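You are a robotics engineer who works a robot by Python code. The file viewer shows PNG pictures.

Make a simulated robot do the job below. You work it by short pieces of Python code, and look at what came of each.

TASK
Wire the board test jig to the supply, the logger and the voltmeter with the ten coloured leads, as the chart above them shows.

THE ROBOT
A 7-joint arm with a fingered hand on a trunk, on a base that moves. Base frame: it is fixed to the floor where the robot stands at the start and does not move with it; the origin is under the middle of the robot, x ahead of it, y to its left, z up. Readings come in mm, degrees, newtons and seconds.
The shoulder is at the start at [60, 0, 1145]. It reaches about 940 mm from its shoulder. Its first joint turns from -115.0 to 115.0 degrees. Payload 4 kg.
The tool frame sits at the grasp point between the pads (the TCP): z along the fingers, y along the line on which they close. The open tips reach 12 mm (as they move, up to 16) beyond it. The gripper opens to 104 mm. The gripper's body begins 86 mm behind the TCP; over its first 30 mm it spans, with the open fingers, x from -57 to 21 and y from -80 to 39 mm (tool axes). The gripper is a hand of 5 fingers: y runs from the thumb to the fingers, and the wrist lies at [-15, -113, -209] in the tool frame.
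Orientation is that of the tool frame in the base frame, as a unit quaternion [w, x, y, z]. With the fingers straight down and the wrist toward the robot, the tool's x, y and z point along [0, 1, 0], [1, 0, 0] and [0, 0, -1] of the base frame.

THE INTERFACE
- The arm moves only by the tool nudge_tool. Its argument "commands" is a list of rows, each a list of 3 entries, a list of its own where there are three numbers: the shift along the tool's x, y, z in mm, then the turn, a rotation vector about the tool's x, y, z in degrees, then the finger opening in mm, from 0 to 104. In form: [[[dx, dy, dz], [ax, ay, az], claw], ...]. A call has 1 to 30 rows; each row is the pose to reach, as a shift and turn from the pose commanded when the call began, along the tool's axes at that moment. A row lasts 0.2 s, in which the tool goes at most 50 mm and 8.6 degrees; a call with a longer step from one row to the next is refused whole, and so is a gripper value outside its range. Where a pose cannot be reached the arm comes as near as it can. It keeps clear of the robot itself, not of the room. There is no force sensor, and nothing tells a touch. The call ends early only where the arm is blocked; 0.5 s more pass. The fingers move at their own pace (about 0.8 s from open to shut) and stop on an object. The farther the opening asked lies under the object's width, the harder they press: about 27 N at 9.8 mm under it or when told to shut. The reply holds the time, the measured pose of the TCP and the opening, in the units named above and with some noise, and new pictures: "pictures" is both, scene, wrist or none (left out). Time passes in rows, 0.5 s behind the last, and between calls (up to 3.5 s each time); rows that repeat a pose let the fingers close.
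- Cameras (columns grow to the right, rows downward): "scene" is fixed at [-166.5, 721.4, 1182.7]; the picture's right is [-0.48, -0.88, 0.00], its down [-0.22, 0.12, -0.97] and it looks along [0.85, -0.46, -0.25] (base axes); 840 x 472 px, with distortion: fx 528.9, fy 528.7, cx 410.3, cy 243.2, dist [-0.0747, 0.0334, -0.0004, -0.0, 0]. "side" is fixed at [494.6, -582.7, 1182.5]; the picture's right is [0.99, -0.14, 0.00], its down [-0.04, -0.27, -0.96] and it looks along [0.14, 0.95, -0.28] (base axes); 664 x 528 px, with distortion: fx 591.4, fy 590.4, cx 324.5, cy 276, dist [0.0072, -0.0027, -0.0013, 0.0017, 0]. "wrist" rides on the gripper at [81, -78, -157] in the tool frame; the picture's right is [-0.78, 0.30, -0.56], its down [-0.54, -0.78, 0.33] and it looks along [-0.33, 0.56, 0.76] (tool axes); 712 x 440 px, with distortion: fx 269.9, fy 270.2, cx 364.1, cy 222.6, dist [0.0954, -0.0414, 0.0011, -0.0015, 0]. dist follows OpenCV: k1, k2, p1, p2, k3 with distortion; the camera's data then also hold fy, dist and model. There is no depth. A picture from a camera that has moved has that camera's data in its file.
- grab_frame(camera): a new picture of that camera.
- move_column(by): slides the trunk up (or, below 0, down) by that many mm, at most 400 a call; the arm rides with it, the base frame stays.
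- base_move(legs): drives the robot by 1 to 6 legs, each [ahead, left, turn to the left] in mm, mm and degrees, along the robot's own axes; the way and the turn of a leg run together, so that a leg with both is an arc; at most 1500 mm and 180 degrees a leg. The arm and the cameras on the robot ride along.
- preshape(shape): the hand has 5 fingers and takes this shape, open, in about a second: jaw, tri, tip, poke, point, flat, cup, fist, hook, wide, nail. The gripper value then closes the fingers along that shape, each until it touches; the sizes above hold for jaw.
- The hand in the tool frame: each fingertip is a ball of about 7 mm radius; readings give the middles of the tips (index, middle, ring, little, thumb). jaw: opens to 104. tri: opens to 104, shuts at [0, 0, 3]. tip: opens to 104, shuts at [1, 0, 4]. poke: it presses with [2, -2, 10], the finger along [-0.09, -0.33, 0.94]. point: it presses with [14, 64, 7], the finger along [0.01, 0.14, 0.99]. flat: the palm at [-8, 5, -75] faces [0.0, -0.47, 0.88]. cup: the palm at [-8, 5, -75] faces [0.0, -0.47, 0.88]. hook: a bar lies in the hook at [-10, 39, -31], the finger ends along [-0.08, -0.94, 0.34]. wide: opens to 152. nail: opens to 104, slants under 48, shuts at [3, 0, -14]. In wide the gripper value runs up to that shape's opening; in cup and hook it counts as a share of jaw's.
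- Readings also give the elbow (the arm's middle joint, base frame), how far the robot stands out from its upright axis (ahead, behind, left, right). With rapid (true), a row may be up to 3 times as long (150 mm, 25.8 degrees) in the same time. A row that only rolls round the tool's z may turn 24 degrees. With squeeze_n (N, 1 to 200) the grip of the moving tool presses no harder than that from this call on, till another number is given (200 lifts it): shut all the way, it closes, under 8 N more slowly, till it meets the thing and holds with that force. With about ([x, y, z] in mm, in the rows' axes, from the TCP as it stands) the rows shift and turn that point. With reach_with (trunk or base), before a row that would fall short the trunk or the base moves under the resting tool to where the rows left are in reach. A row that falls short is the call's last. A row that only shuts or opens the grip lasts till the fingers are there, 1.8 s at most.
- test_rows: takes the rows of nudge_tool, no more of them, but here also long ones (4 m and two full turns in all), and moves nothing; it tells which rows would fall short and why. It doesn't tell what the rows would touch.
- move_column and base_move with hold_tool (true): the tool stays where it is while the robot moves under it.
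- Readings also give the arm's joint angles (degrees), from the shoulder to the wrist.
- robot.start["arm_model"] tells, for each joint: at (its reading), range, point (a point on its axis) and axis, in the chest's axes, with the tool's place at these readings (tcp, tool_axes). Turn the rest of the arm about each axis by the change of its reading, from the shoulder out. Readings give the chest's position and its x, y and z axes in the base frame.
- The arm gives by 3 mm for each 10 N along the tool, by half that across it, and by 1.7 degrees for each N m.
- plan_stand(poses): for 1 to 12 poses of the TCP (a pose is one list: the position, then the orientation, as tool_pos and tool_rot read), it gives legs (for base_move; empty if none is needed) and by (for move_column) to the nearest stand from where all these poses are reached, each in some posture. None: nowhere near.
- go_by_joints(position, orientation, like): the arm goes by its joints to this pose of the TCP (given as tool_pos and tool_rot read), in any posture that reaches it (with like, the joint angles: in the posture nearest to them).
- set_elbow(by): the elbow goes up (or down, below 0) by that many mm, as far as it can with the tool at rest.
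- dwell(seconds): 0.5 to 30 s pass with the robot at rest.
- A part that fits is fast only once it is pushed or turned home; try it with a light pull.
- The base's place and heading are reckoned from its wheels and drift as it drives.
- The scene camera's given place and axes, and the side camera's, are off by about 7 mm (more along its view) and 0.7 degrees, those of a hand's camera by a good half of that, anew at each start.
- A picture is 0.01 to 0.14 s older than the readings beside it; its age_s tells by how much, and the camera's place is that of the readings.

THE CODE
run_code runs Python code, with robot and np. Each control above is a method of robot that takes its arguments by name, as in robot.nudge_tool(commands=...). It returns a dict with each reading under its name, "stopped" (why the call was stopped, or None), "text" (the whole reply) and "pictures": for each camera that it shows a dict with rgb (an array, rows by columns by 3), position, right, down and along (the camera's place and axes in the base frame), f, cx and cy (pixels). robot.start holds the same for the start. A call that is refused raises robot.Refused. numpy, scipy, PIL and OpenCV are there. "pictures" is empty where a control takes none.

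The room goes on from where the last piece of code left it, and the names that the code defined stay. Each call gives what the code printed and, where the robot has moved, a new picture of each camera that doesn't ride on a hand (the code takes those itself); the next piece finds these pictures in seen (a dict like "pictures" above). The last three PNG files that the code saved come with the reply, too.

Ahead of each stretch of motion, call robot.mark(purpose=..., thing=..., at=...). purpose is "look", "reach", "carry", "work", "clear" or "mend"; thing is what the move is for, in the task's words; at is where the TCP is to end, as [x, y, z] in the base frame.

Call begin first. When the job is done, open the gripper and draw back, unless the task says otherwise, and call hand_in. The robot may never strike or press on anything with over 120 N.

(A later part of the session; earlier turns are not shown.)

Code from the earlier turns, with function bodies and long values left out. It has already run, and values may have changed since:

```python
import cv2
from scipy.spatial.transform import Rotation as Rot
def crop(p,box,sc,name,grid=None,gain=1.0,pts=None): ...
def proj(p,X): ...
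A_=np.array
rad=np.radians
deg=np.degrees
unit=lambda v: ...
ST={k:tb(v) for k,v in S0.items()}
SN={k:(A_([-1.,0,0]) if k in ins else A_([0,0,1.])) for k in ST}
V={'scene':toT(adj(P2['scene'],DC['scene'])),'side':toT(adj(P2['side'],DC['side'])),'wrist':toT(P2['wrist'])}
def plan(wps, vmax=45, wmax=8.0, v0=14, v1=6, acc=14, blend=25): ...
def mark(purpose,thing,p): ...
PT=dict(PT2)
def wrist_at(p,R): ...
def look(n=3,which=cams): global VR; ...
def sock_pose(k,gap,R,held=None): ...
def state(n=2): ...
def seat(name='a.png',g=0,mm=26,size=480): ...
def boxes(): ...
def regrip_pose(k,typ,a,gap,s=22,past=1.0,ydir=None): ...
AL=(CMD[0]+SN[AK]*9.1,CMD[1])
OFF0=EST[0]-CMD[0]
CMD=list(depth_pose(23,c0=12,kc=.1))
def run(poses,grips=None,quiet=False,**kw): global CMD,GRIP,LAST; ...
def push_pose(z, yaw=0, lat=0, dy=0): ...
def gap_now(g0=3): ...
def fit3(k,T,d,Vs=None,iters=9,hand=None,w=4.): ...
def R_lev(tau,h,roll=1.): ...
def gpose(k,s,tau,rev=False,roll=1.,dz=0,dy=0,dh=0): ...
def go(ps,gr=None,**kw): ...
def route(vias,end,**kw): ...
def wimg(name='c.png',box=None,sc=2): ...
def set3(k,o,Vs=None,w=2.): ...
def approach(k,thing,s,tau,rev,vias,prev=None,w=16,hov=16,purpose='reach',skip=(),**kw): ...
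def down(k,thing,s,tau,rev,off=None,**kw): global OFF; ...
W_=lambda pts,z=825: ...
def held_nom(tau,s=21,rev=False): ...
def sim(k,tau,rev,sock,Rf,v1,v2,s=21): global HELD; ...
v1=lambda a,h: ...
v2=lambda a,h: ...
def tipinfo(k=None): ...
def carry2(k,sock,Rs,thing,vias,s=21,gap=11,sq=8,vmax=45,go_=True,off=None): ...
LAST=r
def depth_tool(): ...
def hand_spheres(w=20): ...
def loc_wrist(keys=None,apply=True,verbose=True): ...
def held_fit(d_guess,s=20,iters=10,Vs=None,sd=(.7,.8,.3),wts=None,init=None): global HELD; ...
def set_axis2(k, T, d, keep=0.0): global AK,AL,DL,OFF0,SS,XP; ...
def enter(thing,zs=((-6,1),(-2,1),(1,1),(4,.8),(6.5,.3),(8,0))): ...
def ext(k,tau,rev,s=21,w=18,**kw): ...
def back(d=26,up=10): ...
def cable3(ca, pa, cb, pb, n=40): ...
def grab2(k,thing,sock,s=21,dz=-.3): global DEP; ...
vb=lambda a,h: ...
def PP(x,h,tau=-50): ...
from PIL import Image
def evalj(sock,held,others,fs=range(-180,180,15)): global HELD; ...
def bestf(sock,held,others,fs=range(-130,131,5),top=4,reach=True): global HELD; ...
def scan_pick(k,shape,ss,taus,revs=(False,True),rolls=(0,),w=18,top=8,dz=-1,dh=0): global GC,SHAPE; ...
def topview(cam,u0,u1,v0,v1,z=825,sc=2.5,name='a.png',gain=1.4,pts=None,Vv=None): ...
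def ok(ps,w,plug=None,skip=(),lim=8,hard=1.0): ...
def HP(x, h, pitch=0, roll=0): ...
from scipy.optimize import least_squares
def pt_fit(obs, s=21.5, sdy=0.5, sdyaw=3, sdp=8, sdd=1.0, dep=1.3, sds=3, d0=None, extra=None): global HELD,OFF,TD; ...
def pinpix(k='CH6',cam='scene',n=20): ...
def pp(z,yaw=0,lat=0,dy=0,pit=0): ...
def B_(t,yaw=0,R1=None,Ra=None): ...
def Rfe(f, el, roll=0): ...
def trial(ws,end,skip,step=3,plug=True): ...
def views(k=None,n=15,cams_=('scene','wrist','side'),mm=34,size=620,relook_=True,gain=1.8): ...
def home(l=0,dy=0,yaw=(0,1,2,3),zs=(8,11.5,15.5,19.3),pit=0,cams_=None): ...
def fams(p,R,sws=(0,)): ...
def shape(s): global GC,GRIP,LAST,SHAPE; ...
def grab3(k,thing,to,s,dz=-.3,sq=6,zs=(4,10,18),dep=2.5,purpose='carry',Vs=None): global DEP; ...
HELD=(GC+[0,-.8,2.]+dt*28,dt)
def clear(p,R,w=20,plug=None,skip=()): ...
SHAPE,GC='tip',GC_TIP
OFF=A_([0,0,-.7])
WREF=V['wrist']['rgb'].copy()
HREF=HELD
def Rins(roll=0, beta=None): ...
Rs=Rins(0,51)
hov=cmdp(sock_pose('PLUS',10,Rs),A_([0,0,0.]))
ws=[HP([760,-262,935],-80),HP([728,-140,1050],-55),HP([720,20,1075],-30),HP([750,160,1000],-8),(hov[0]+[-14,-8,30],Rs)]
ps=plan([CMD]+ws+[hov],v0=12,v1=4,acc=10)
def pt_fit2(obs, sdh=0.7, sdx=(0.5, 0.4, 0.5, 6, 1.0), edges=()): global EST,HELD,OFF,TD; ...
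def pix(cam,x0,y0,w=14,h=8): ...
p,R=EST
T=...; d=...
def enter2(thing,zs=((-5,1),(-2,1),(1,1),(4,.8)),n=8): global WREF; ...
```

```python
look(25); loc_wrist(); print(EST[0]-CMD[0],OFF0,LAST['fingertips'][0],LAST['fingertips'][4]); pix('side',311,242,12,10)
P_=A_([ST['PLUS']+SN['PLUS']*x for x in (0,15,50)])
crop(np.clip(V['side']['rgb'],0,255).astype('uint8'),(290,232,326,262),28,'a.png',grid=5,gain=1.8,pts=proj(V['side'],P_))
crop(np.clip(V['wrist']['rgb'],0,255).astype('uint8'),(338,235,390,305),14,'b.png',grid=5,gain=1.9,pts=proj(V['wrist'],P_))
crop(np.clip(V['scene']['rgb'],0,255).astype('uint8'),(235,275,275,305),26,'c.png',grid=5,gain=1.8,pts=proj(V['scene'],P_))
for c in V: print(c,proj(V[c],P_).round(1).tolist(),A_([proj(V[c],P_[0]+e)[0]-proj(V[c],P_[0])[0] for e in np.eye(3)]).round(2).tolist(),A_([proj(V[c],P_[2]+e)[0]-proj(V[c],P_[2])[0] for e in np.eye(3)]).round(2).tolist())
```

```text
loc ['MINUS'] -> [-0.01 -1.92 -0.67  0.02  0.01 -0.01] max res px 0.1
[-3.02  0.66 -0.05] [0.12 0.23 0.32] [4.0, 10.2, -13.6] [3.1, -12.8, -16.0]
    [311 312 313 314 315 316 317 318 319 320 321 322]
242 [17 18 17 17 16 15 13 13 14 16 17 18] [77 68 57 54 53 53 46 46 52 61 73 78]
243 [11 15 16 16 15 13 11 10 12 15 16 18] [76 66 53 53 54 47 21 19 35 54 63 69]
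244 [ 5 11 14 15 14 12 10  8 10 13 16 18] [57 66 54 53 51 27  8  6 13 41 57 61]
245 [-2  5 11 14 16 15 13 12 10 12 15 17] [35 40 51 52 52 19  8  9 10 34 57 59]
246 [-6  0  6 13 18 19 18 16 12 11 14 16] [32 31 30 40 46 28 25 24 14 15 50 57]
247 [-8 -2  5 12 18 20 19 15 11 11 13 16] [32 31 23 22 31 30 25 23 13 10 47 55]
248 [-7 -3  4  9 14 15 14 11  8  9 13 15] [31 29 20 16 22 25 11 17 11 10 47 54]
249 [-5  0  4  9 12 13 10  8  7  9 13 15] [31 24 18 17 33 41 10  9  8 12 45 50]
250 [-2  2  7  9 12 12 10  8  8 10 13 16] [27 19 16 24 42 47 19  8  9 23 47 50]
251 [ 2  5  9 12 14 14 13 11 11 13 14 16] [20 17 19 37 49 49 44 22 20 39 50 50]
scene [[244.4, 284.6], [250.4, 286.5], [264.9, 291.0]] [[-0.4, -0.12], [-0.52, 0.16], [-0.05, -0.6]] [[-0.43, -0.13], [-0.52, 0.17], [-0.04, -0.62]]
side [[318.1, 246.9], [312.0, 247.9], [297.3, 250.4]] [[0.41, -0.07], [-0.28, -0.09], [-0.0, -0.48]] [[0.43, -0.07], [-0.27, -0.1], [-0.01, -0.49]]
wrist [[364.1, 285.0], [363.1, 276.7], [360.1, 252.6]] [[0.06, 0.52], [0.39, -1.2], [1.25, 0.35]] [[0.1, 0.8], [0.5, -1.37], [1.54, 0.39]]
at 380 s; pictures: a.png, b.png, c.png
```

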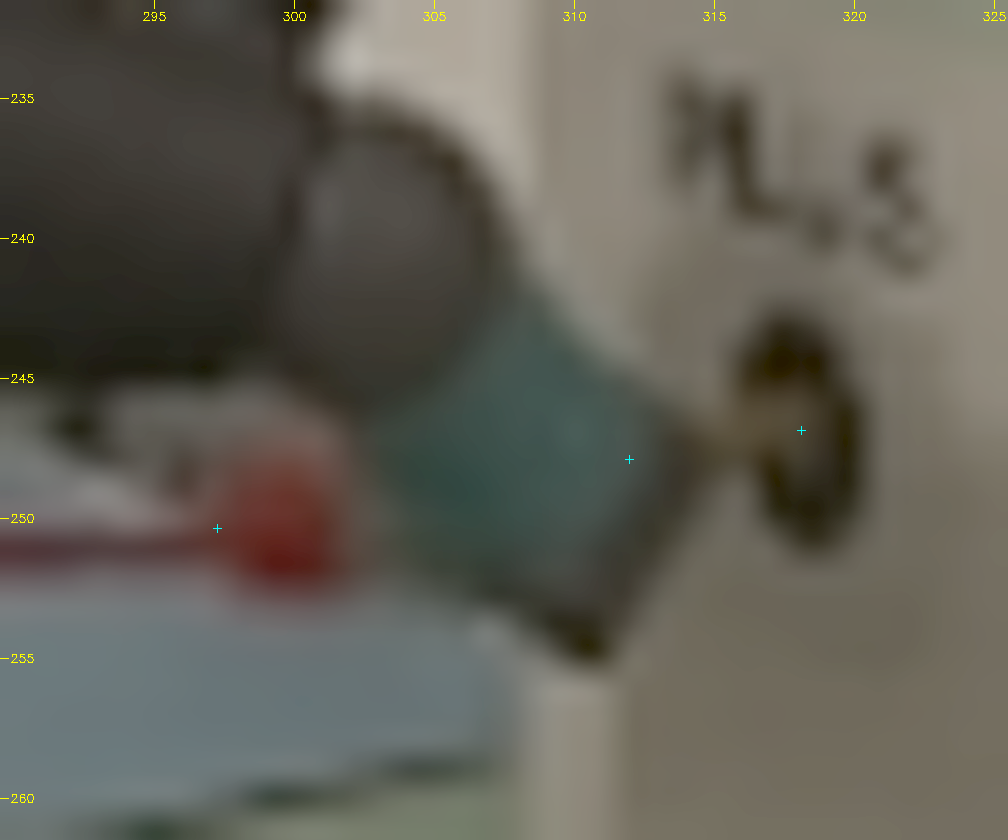

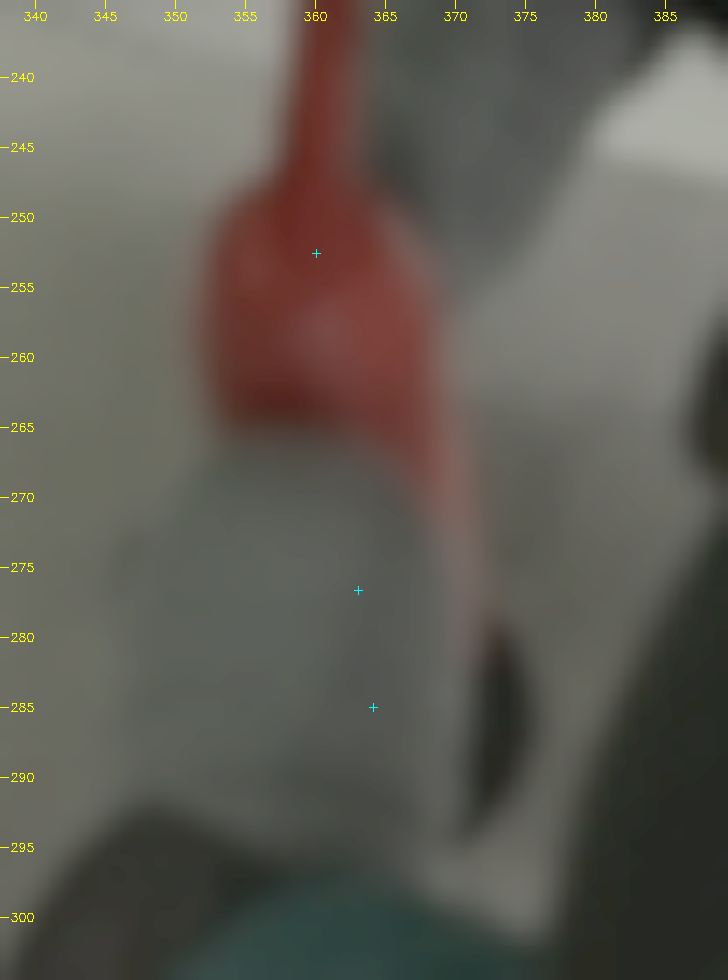

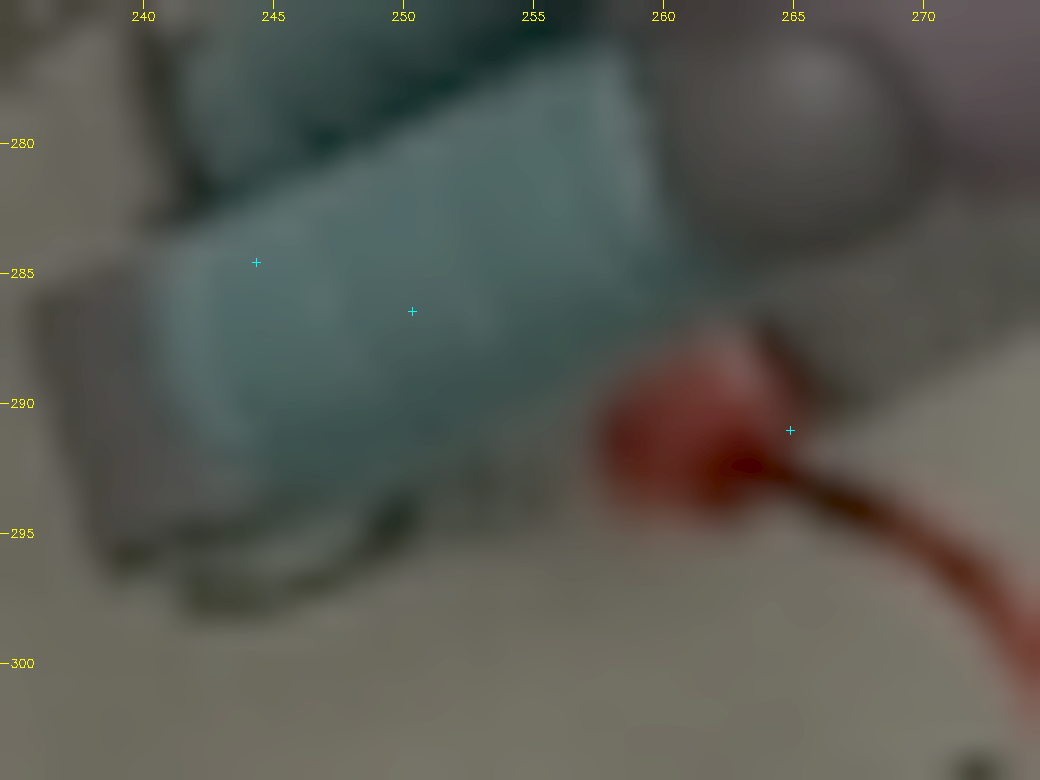

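```python
AL=(AL[0]+[0,-1.5,-.7],AL[1]); DL=DL*0; WREF=V['wrist']['rgb'].copy()
run([(push_pose(1.5)[0]+[0,1,.5],AL[1]),push_pose(0),push_pose(2.5),push_pose(5.5)],0,quiet=True); state(10); seat(g=9.5)
Image.fromarray(np.hstack([crop(np.clip(w,0,255).astype('uint8'),(335,225,385,295),10,None,grid=5,gain=1.9) for w in (WREF,V['wrist']['rgb'])])).save('c.png')
```

```text
give 3.3 (lat 1.5, y 0.1) tips over panel [35.51 37.02] past axis [2.93 1.  ] y [ 10.12 -12.88]
at 382 s; pictures: scene, side, a.png, c.png
```

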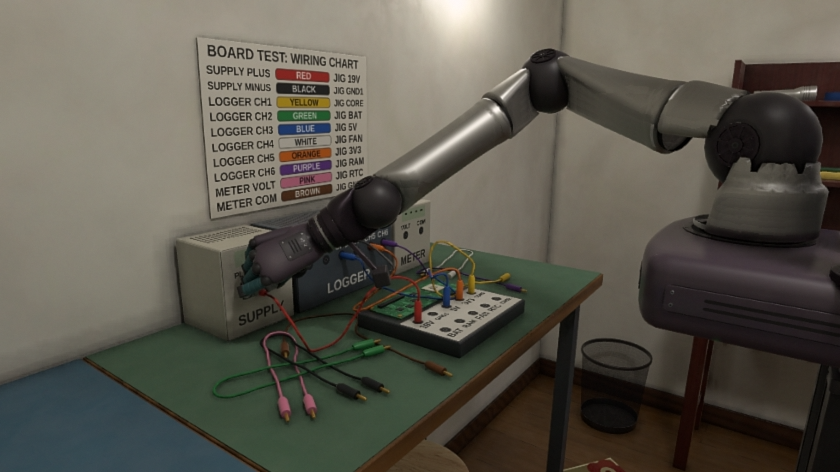

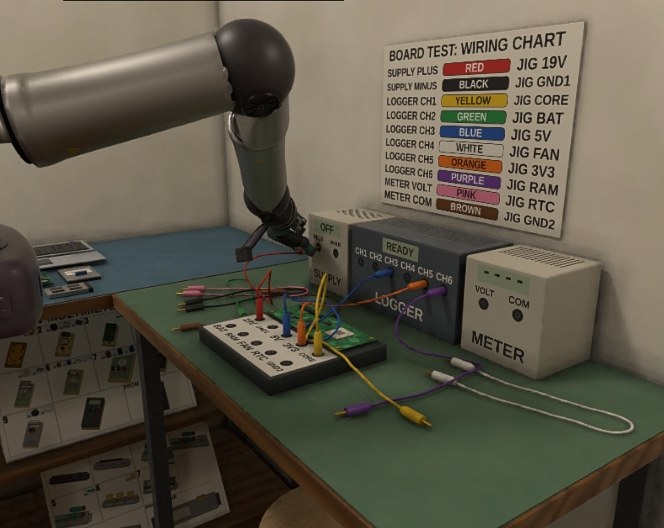

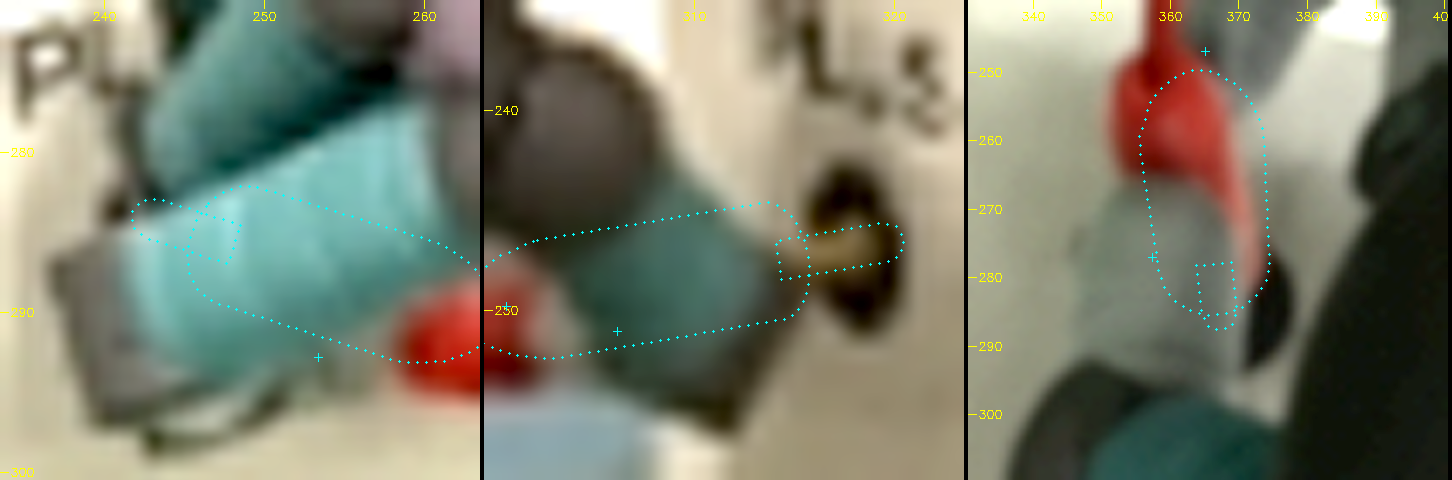

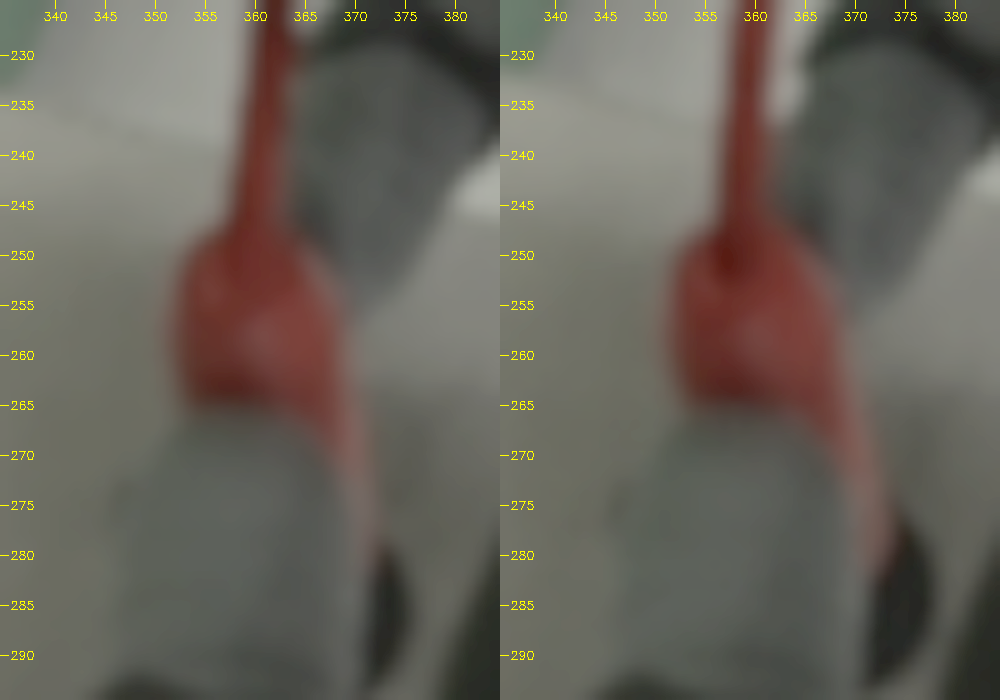

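```python
look(40); E0=EST; loc_wrist(); print('raw-cmd',E0[0]-CMD[0],'est-cmd',EST[0]-CMD[0])
def circ(c,r,n=24): 
    t=np.linspace(0,2*np.pi,n,endpoint=False); return c+np.outer(np.cos(t),[0,r,0])+np.outer(np.sin(t),[0,0,r])
im=np.clip(V['wrist']['rgb'],0,255).astype('uint8'); g=cv2.cvtColor(im,cv2.COLOR_RGB2GRAY); g=np.dstack([np.clip((g.astype(float)-5)*3.2,0,255).astype('uint8')]*3)
pts=proj(V['wrist'],np.vstack([circ(ST['PLUS'],8.5),circ(ST['PLUS']-[13.5,0,0],6),circ(ST['MINUS'],8.5)]))
Image.fromarray(np.hstack([crop(g,(350,262,386,300),20,None,grid=5,pts=pts),crop(im,(350,262,386,300),20,None,grid=5,gain=2)])).save('a.png')
c=proj(V['wrist'],ST['MINUS'])[0].astype(int); crop(im,(c[0]-30,c[1]-30,c[0]+30,c[1]+30),12,'b.png',grid=10,gain=1.8,pts=pts)
pix('side',311,242,12,10)
```

```text
loc ['MINUS'] -> [-0.08 -1.06 -1.26  0.03  0.01 -0.01] max res px 0.1
raw-cmd [-3.06  1.38  0.11] est-cmd [-3.14  0.32 -1.15]
    [311 312 313 314 315 316 317 318 319 320 321 322]
242 [17 18 19 17 16 14 14 13 14 15 17 18] [78 74 70 61 52 51 47 46 50 60 74 78]
243 [13 16 17 17 15 12 11 10 12 15 17 19] [76 71 67 58 52 47 21 19 33 53 63 70]
244 [ 6 13 16 16 14 11  9  8  9 13 16 18] [58 72 67 56 51 28  8  7 14 42 57 63]
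245 [ 0  6 12 14 14 13 11 11 10 11 15 17] [37 60 65 53 48 14  6 10  8 32 56 62]
246 [-5  1  7 13 16 18 18 17 14 12 14 17] [34 41 51 51 49 21 19 31 16 16 51 57]
247 [-8 -4  2 10 17 21 23 20 14 12 13 15] [36 34 33 33 41 39 35 31 19 11 47 55]
248 [-10  -7  -1   7  14  18  19  16  11  10  12  15] [36 35 31 21 23 25 20 20 12 10 47 54]
249 [-9 -6 -1  5 10 13 12 10  8 10 13 15] [33 33 28 19 17 21  9  8  7 12 46 51]
250 [-8 -4  1  6  9 11 10  8  9 11 13 15] [31 31 23 18 20 38 19  6  8 23 47 51]
251 [-4 -1  3  7 10 12 12 10 10 13 14 16] [29 25 18 18 31 45 45 22 21 39 50 50]
at 382 s; pictures: a.png, b.png
```

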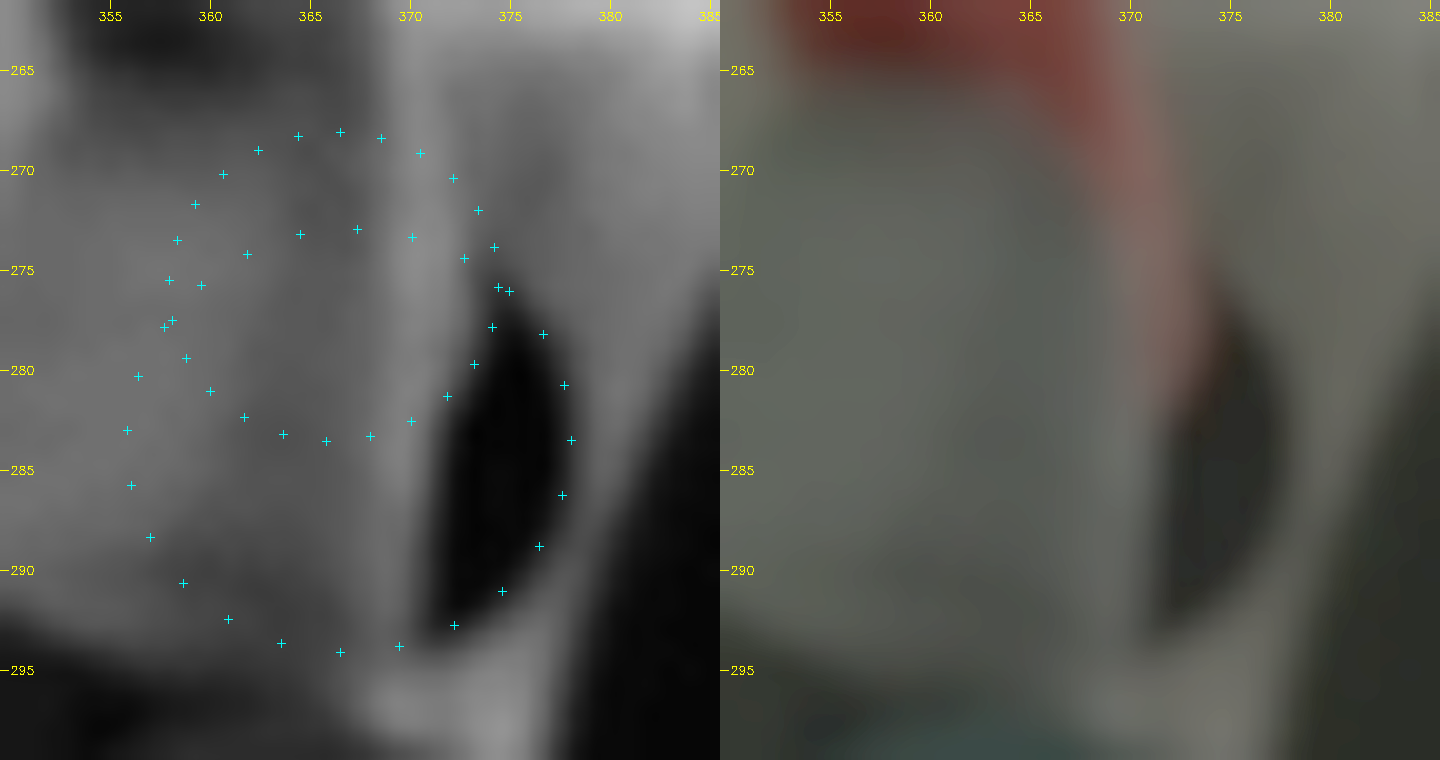

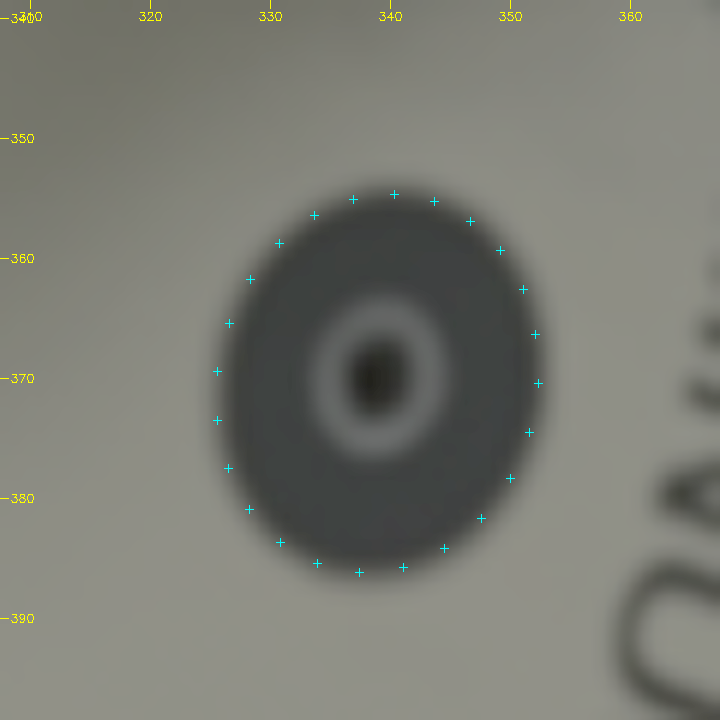

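```python
state(12)
views('PLUS',n=15)
```

```text
  give 3.3 (lat 1.5, y 0.1) tips over panel [35.51 37.02] past axis [2.93 0.99] y [ 10.12 -12.88]
loc ['MINUS'] -> [-0.08 -1.06 -1.25  0.03  0.01 -0.01] max res px 0.1
scene [[244.3, 285.3], [250.3, 287.2], [264.8, 291.9], [244.4, 284.6]]
wrist [[364.2, 285.3], [363.0, 277.1], [359.7, 253.3], [366.9, 283.3]]
side [[319.4, 247.8], [313.3, 248.8], [298.6, 251.5], [318.1, 246.9]]
at 382 s; pictures: a.png, b.png, c.png
```

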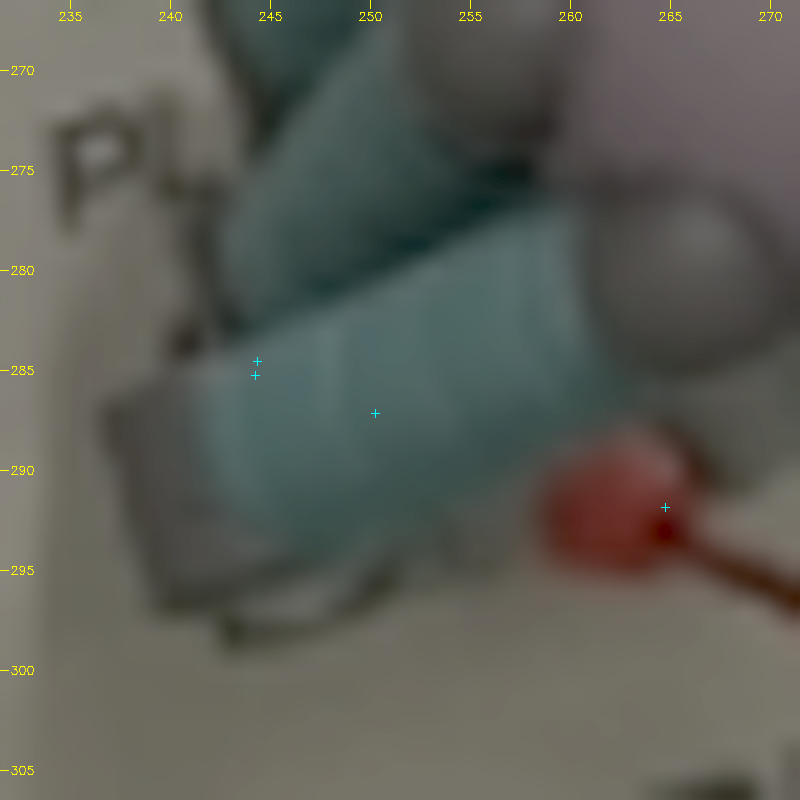

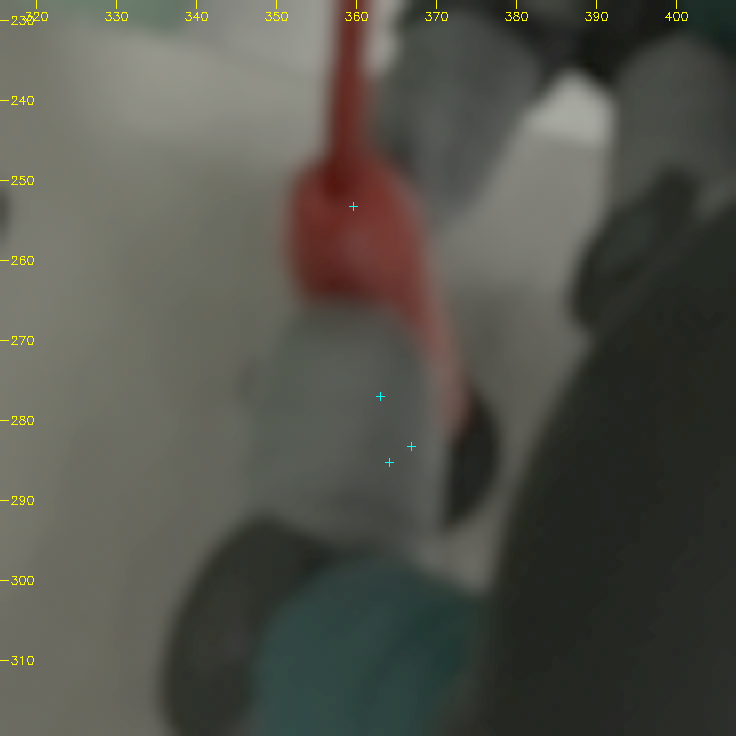

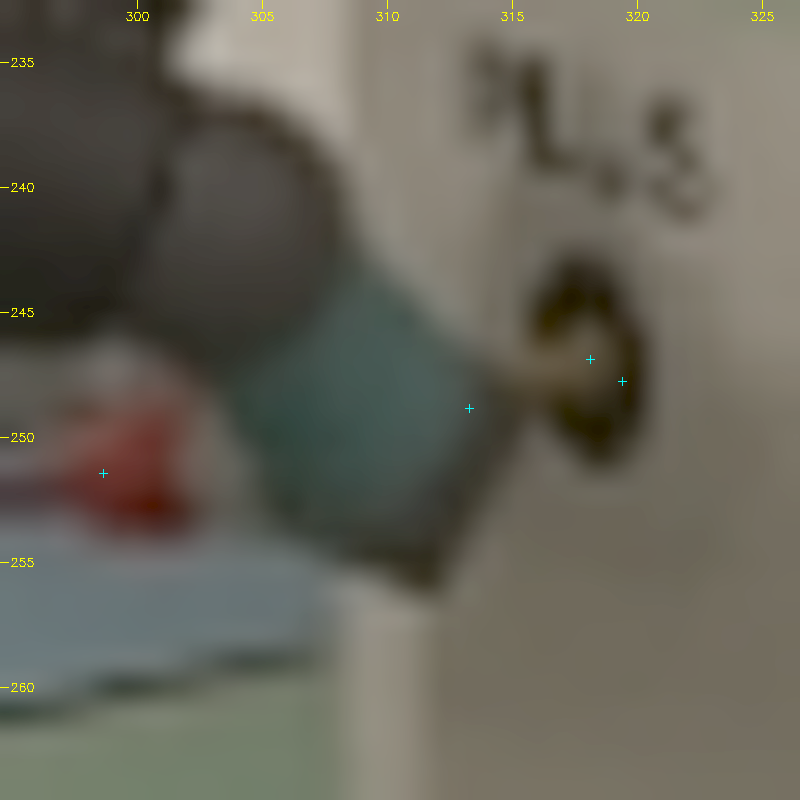

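```python
F=EST[0]+A_(LAST['fingertips'])@EST[1].T
print(F-ST['PLUS'])
print(A_(LAST['fingertips']))
for c,nm in (('scene','a.png'),('side','b.png')):
    uv=proj(V[c],ST['PLUS']+SN['PLUS']*30)[0]; x0,y0=int(uv[0])-45,int(uv[1])-50
    crop(np.clip(V[c]['rgb'],0,255).astype('uint8'),(x0,y0,x0+90,y0+80),10,nm,grid=10,gain=1.8,pts=proj(V[c],F))
    print(c,proj(V[c],F), V[c]['position'])
wimg('c.png')
```

```text
[[-35.51  10.5   -3.07]
 [-62.09  -1.49  35.31]
 [-57.91  -4.1   51.98]
 [-54.05  -5.52  65.05]
 [-37.02 -12.48  -0.82]]
[[  4.   10.2 -13.6]
 [ -9.2  -2.1 -58.3]
 [-24.8  -4.7 -65.5]
 [-37.4  -6.1 -70.7]
 [  3.1 -12.8 -16. ]]
scene [[253.43 292.83]
 [269.45 270.15]
 [268.32 258.61]
 [266.86 249.59]
 [265.85 287.72]] [ 165.41  715.39 1175.71]
side [[300.62 249.8 ]
 [292.11 233.87]
 [294.47 225.46]
 [296.41 218.74]
 [306.19 251.07]] [ 183.61 -742.32 1188.36]
at 382 s; pictures: a.png, b.png, c.png
```

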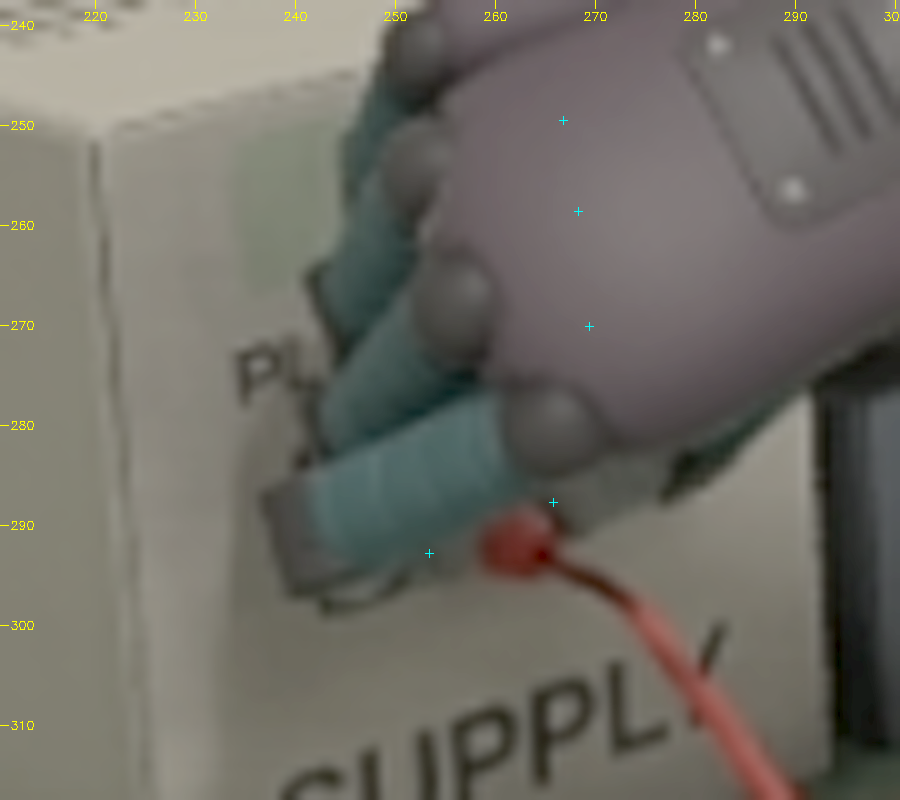

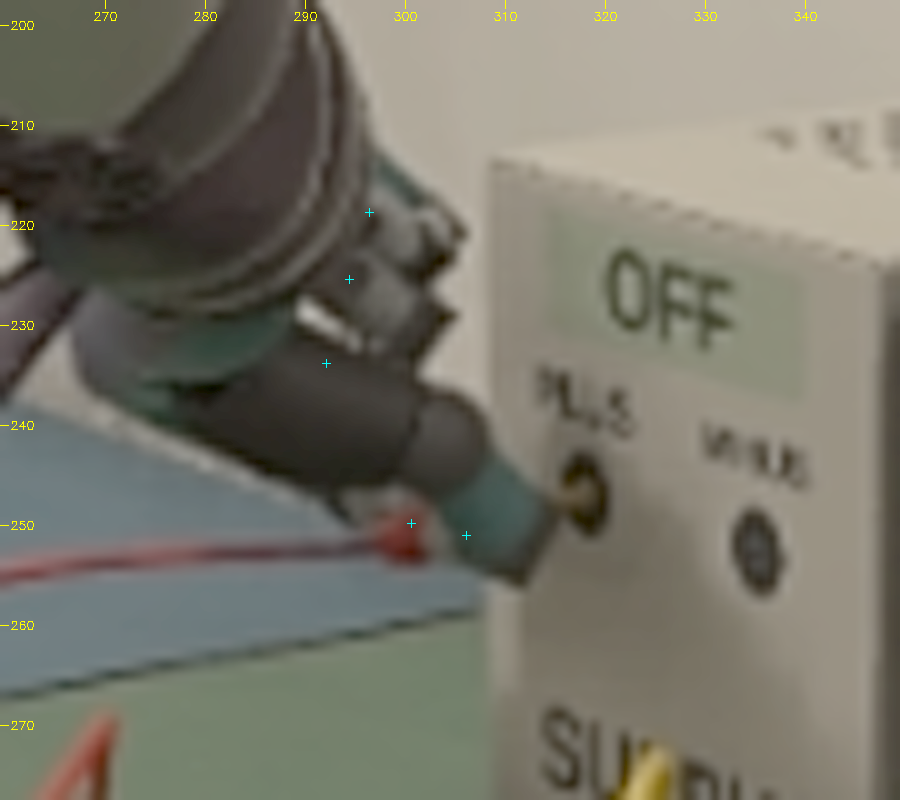

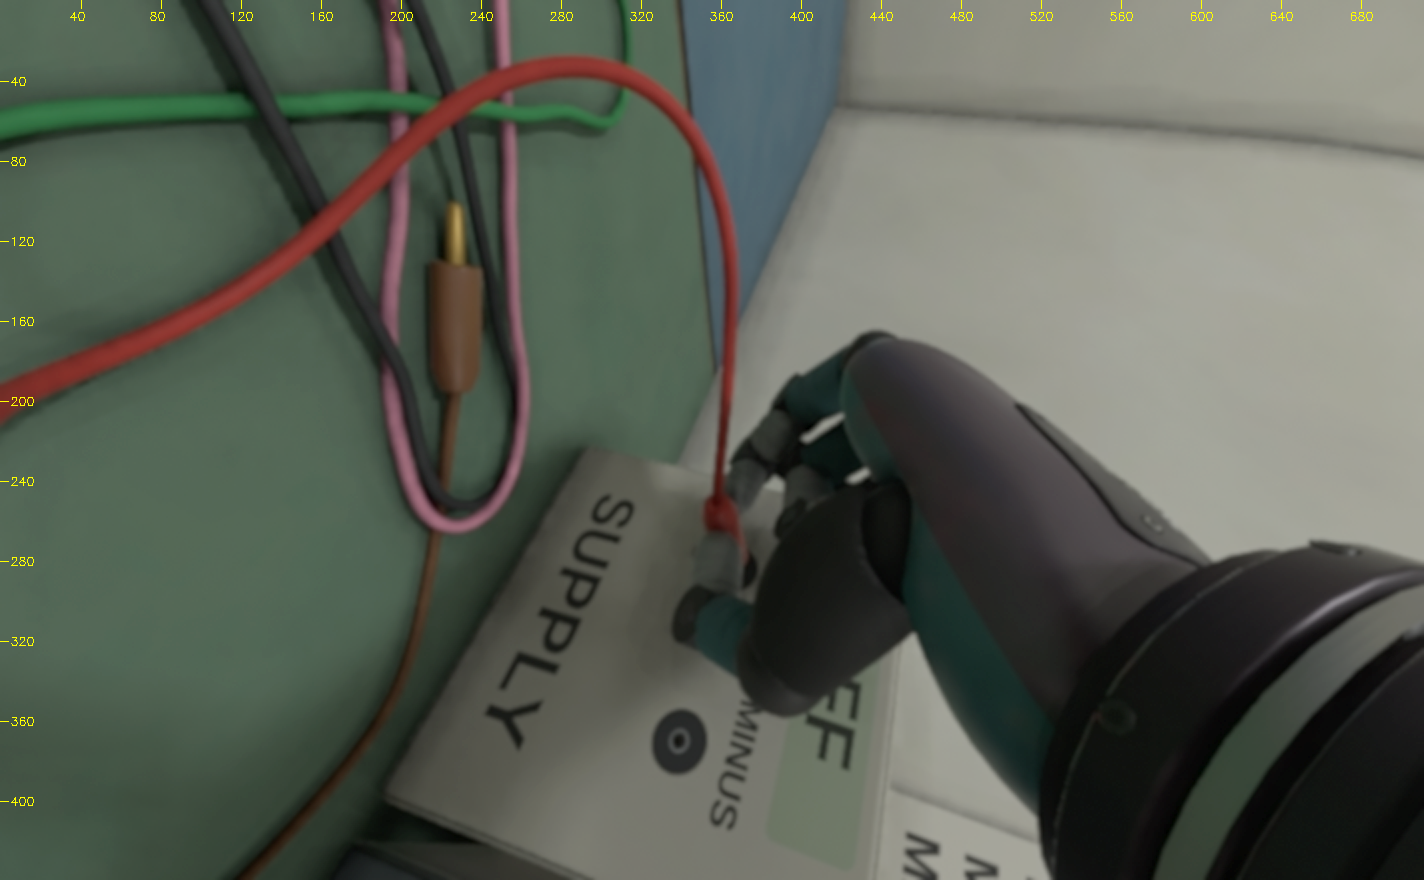

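```python
mark('work','red lead plug into PLUS',push_pose(15)[0])
WREF=V['wrist']['rgb'].copy()
run([pp(3.4,0,-.5,.6),pp(3.4,0,-1.2,1.4),pp(4.5,0,-1.2,1.4),pp(6,0,-1.2,1.4)],0)
state(10)
views('PLUS',n=12)
```

```text
at [814.54 227.5  900.  ] err [-3.62 -0.46  1.64] grip 8.4 q [  22.   76.   58.   90.   14.  -13. -145.]
  give 4.3 (lat 0.8, y -0.8) tips over panel [36.09 37.62] past axis [ 1.03 -0.93] y [ 10.74 -12.26]
loc ['MINUS'] -> [-0.08 -0.42 -0.76  0.02  0.01 -0.01] max res px 0.1
scene [[244.1, 284.3], [250.1, 286.2], [264.6, 290.9], [244.4, 284.6]]
wrist [[364.2, 285.3], [363.0, 277.1], [359.7, 253.3], [364.4, 283.6]]
side [[319.0, 246.8], [312.9, 247.9], [298.2, 250.5], [318.1, 246.9]]
at 383 s; pictures: scene, side, a.png, b.png, c.png
```

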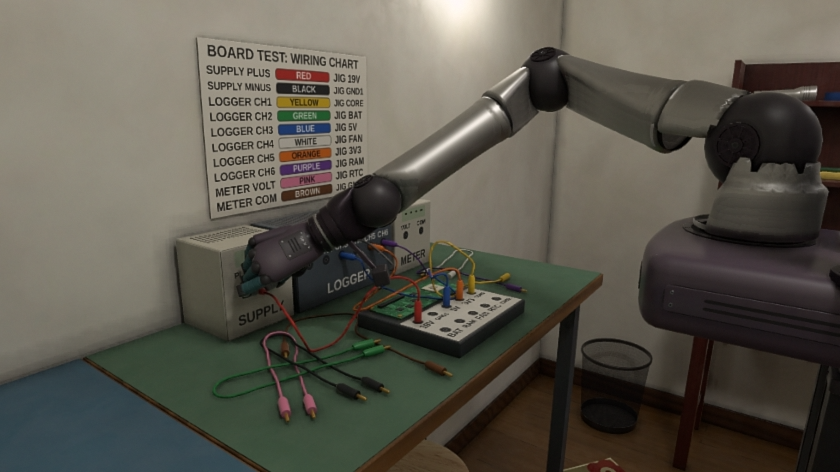

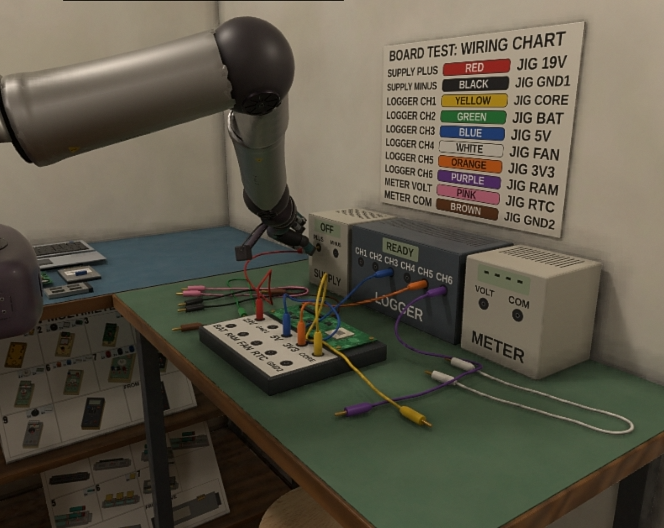

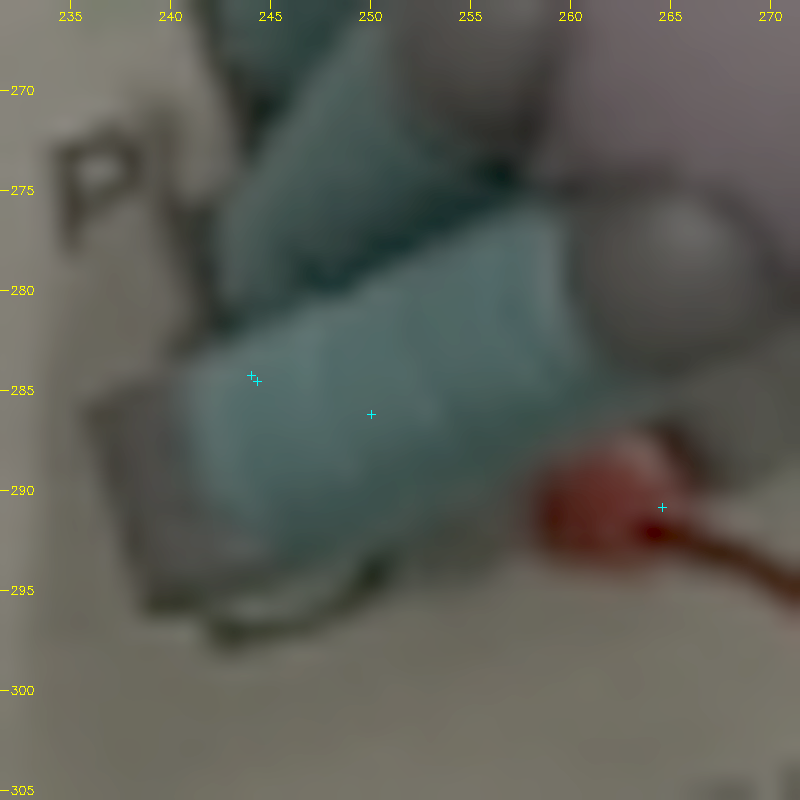

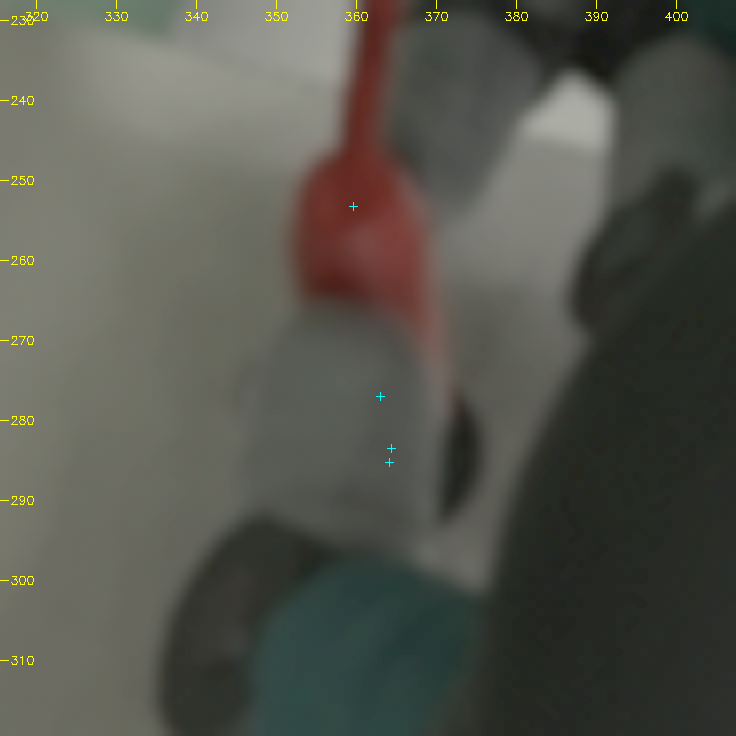

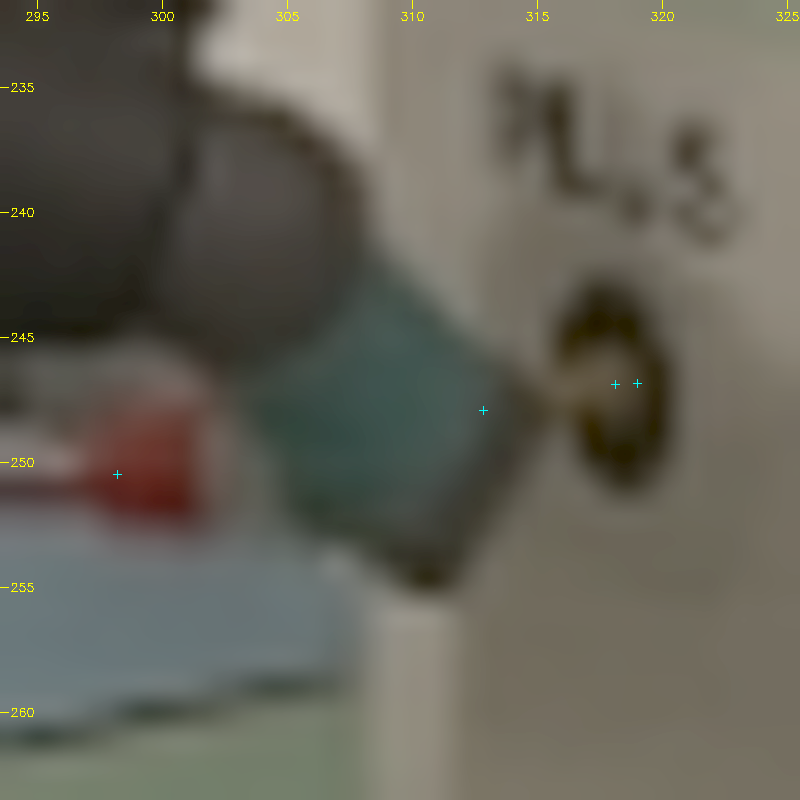

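```python
run([pp(2.6,0,-.8,.6),pp(2.6,0,-.6,-.8),pp(3,0,-.6,-1.7),pp(4,0,-.6,-1.7),pp(5.2,0,-.6,-1.7)],0)
state(10)
views('PLUS',n=12,cams_=('wrist','side'))
```

```text
at [813.89 226.38 900.5 ] err [-3.48  1.52  2.74] grip 7.4 q [  23.   76.   58.   90.   14.  -12. -145.]
  give 3.7 (lat -0.2, y 0.2) tips over panel [36.26 37.76] past axis [ 0.67 -1.28] y [  8.53 -14.47]
loc ['MINUS'] -> [-0.13 -0.5  -1.41  0.03  0.01 -0.01] max res px 0.1
wrist [[364.2, 285.3], [363.0, 277.1], [359.7, 253.3], [364.8, 281.0]]
side [[319.5, 246.9], [313.4, 247.9], [298.7, 250.5], [318.1, 246.9]]
at 384 s; pictures: scene, side, a.png, b.png
```

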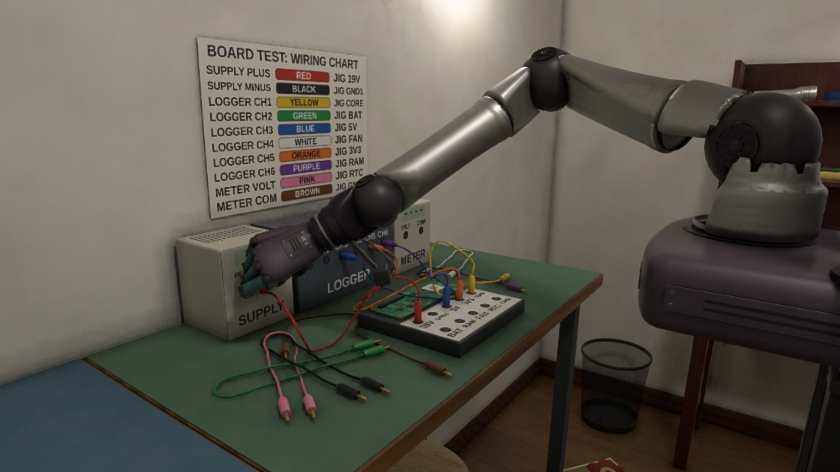

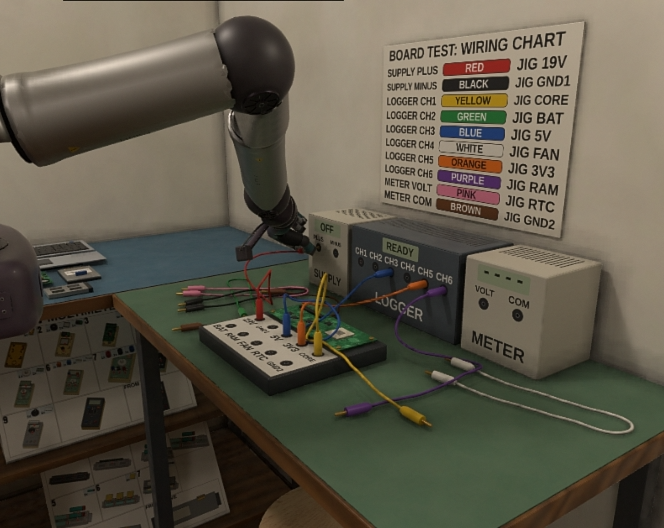

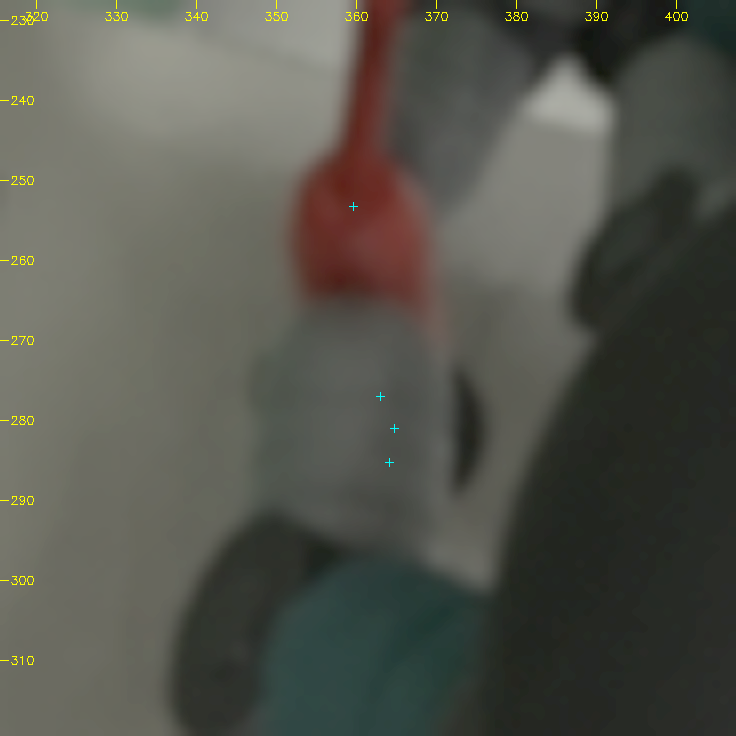

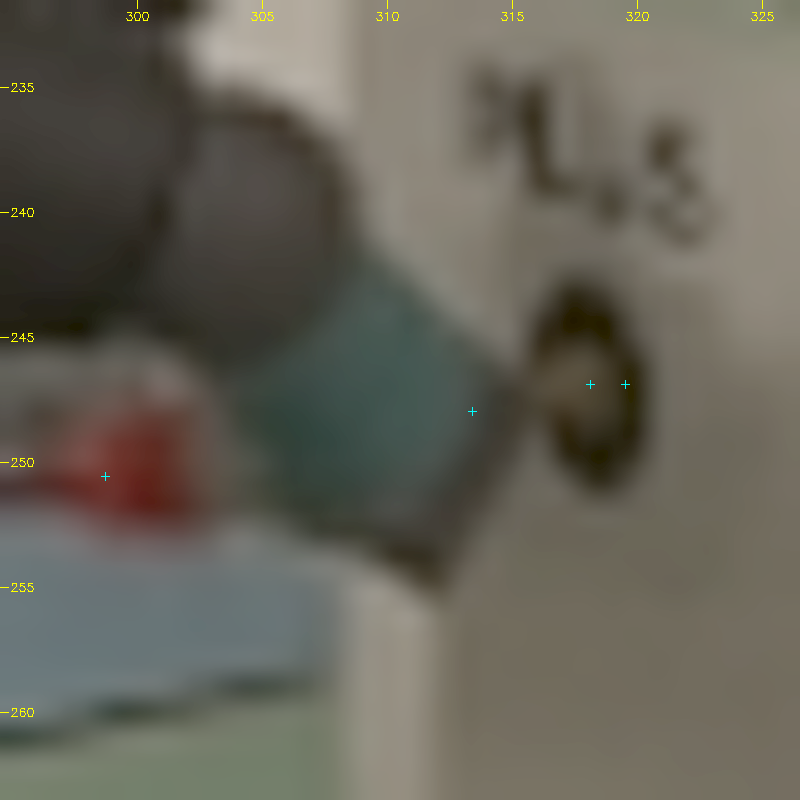

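```python
run([pp(4.4,0,-.2,-1.0),pp(4.4,0,.2,-.3),pp(4.6,0,.3,.3),pp(5,0,.2,-.6),pp(5.5,0,0,-.4)],0)
state(10)
views('PLUS',n=12,cams_=('wrist','side'))
```

```text
at [814.15 226.69 898.5 ] err [-3.51  0.55  1.34] grip 7.8 q [  22.   76.   58.   90.   14.  -13. -145.]
  give 3.8 (lat -0.2, y -0.4) tips over panel [35.01 37.74] past axis [ 2.24 -0.95] y [  9.1 -13.6]
loc ['MINUS'] -> [ 0.01 -0.89 -0.34  0.01  0.   -0.01] max res px 0.0
wrist [[364.2, 285.3], [363.0, 277.1], [359.7, 253.3], [365.2, 282.0]]
side [[319.4, 247.1], [313.3, 248.2], [298.6, 250.8], [318.1, 246.9]]
at 385 s; pictures: scene, side, a.png, b.png
```

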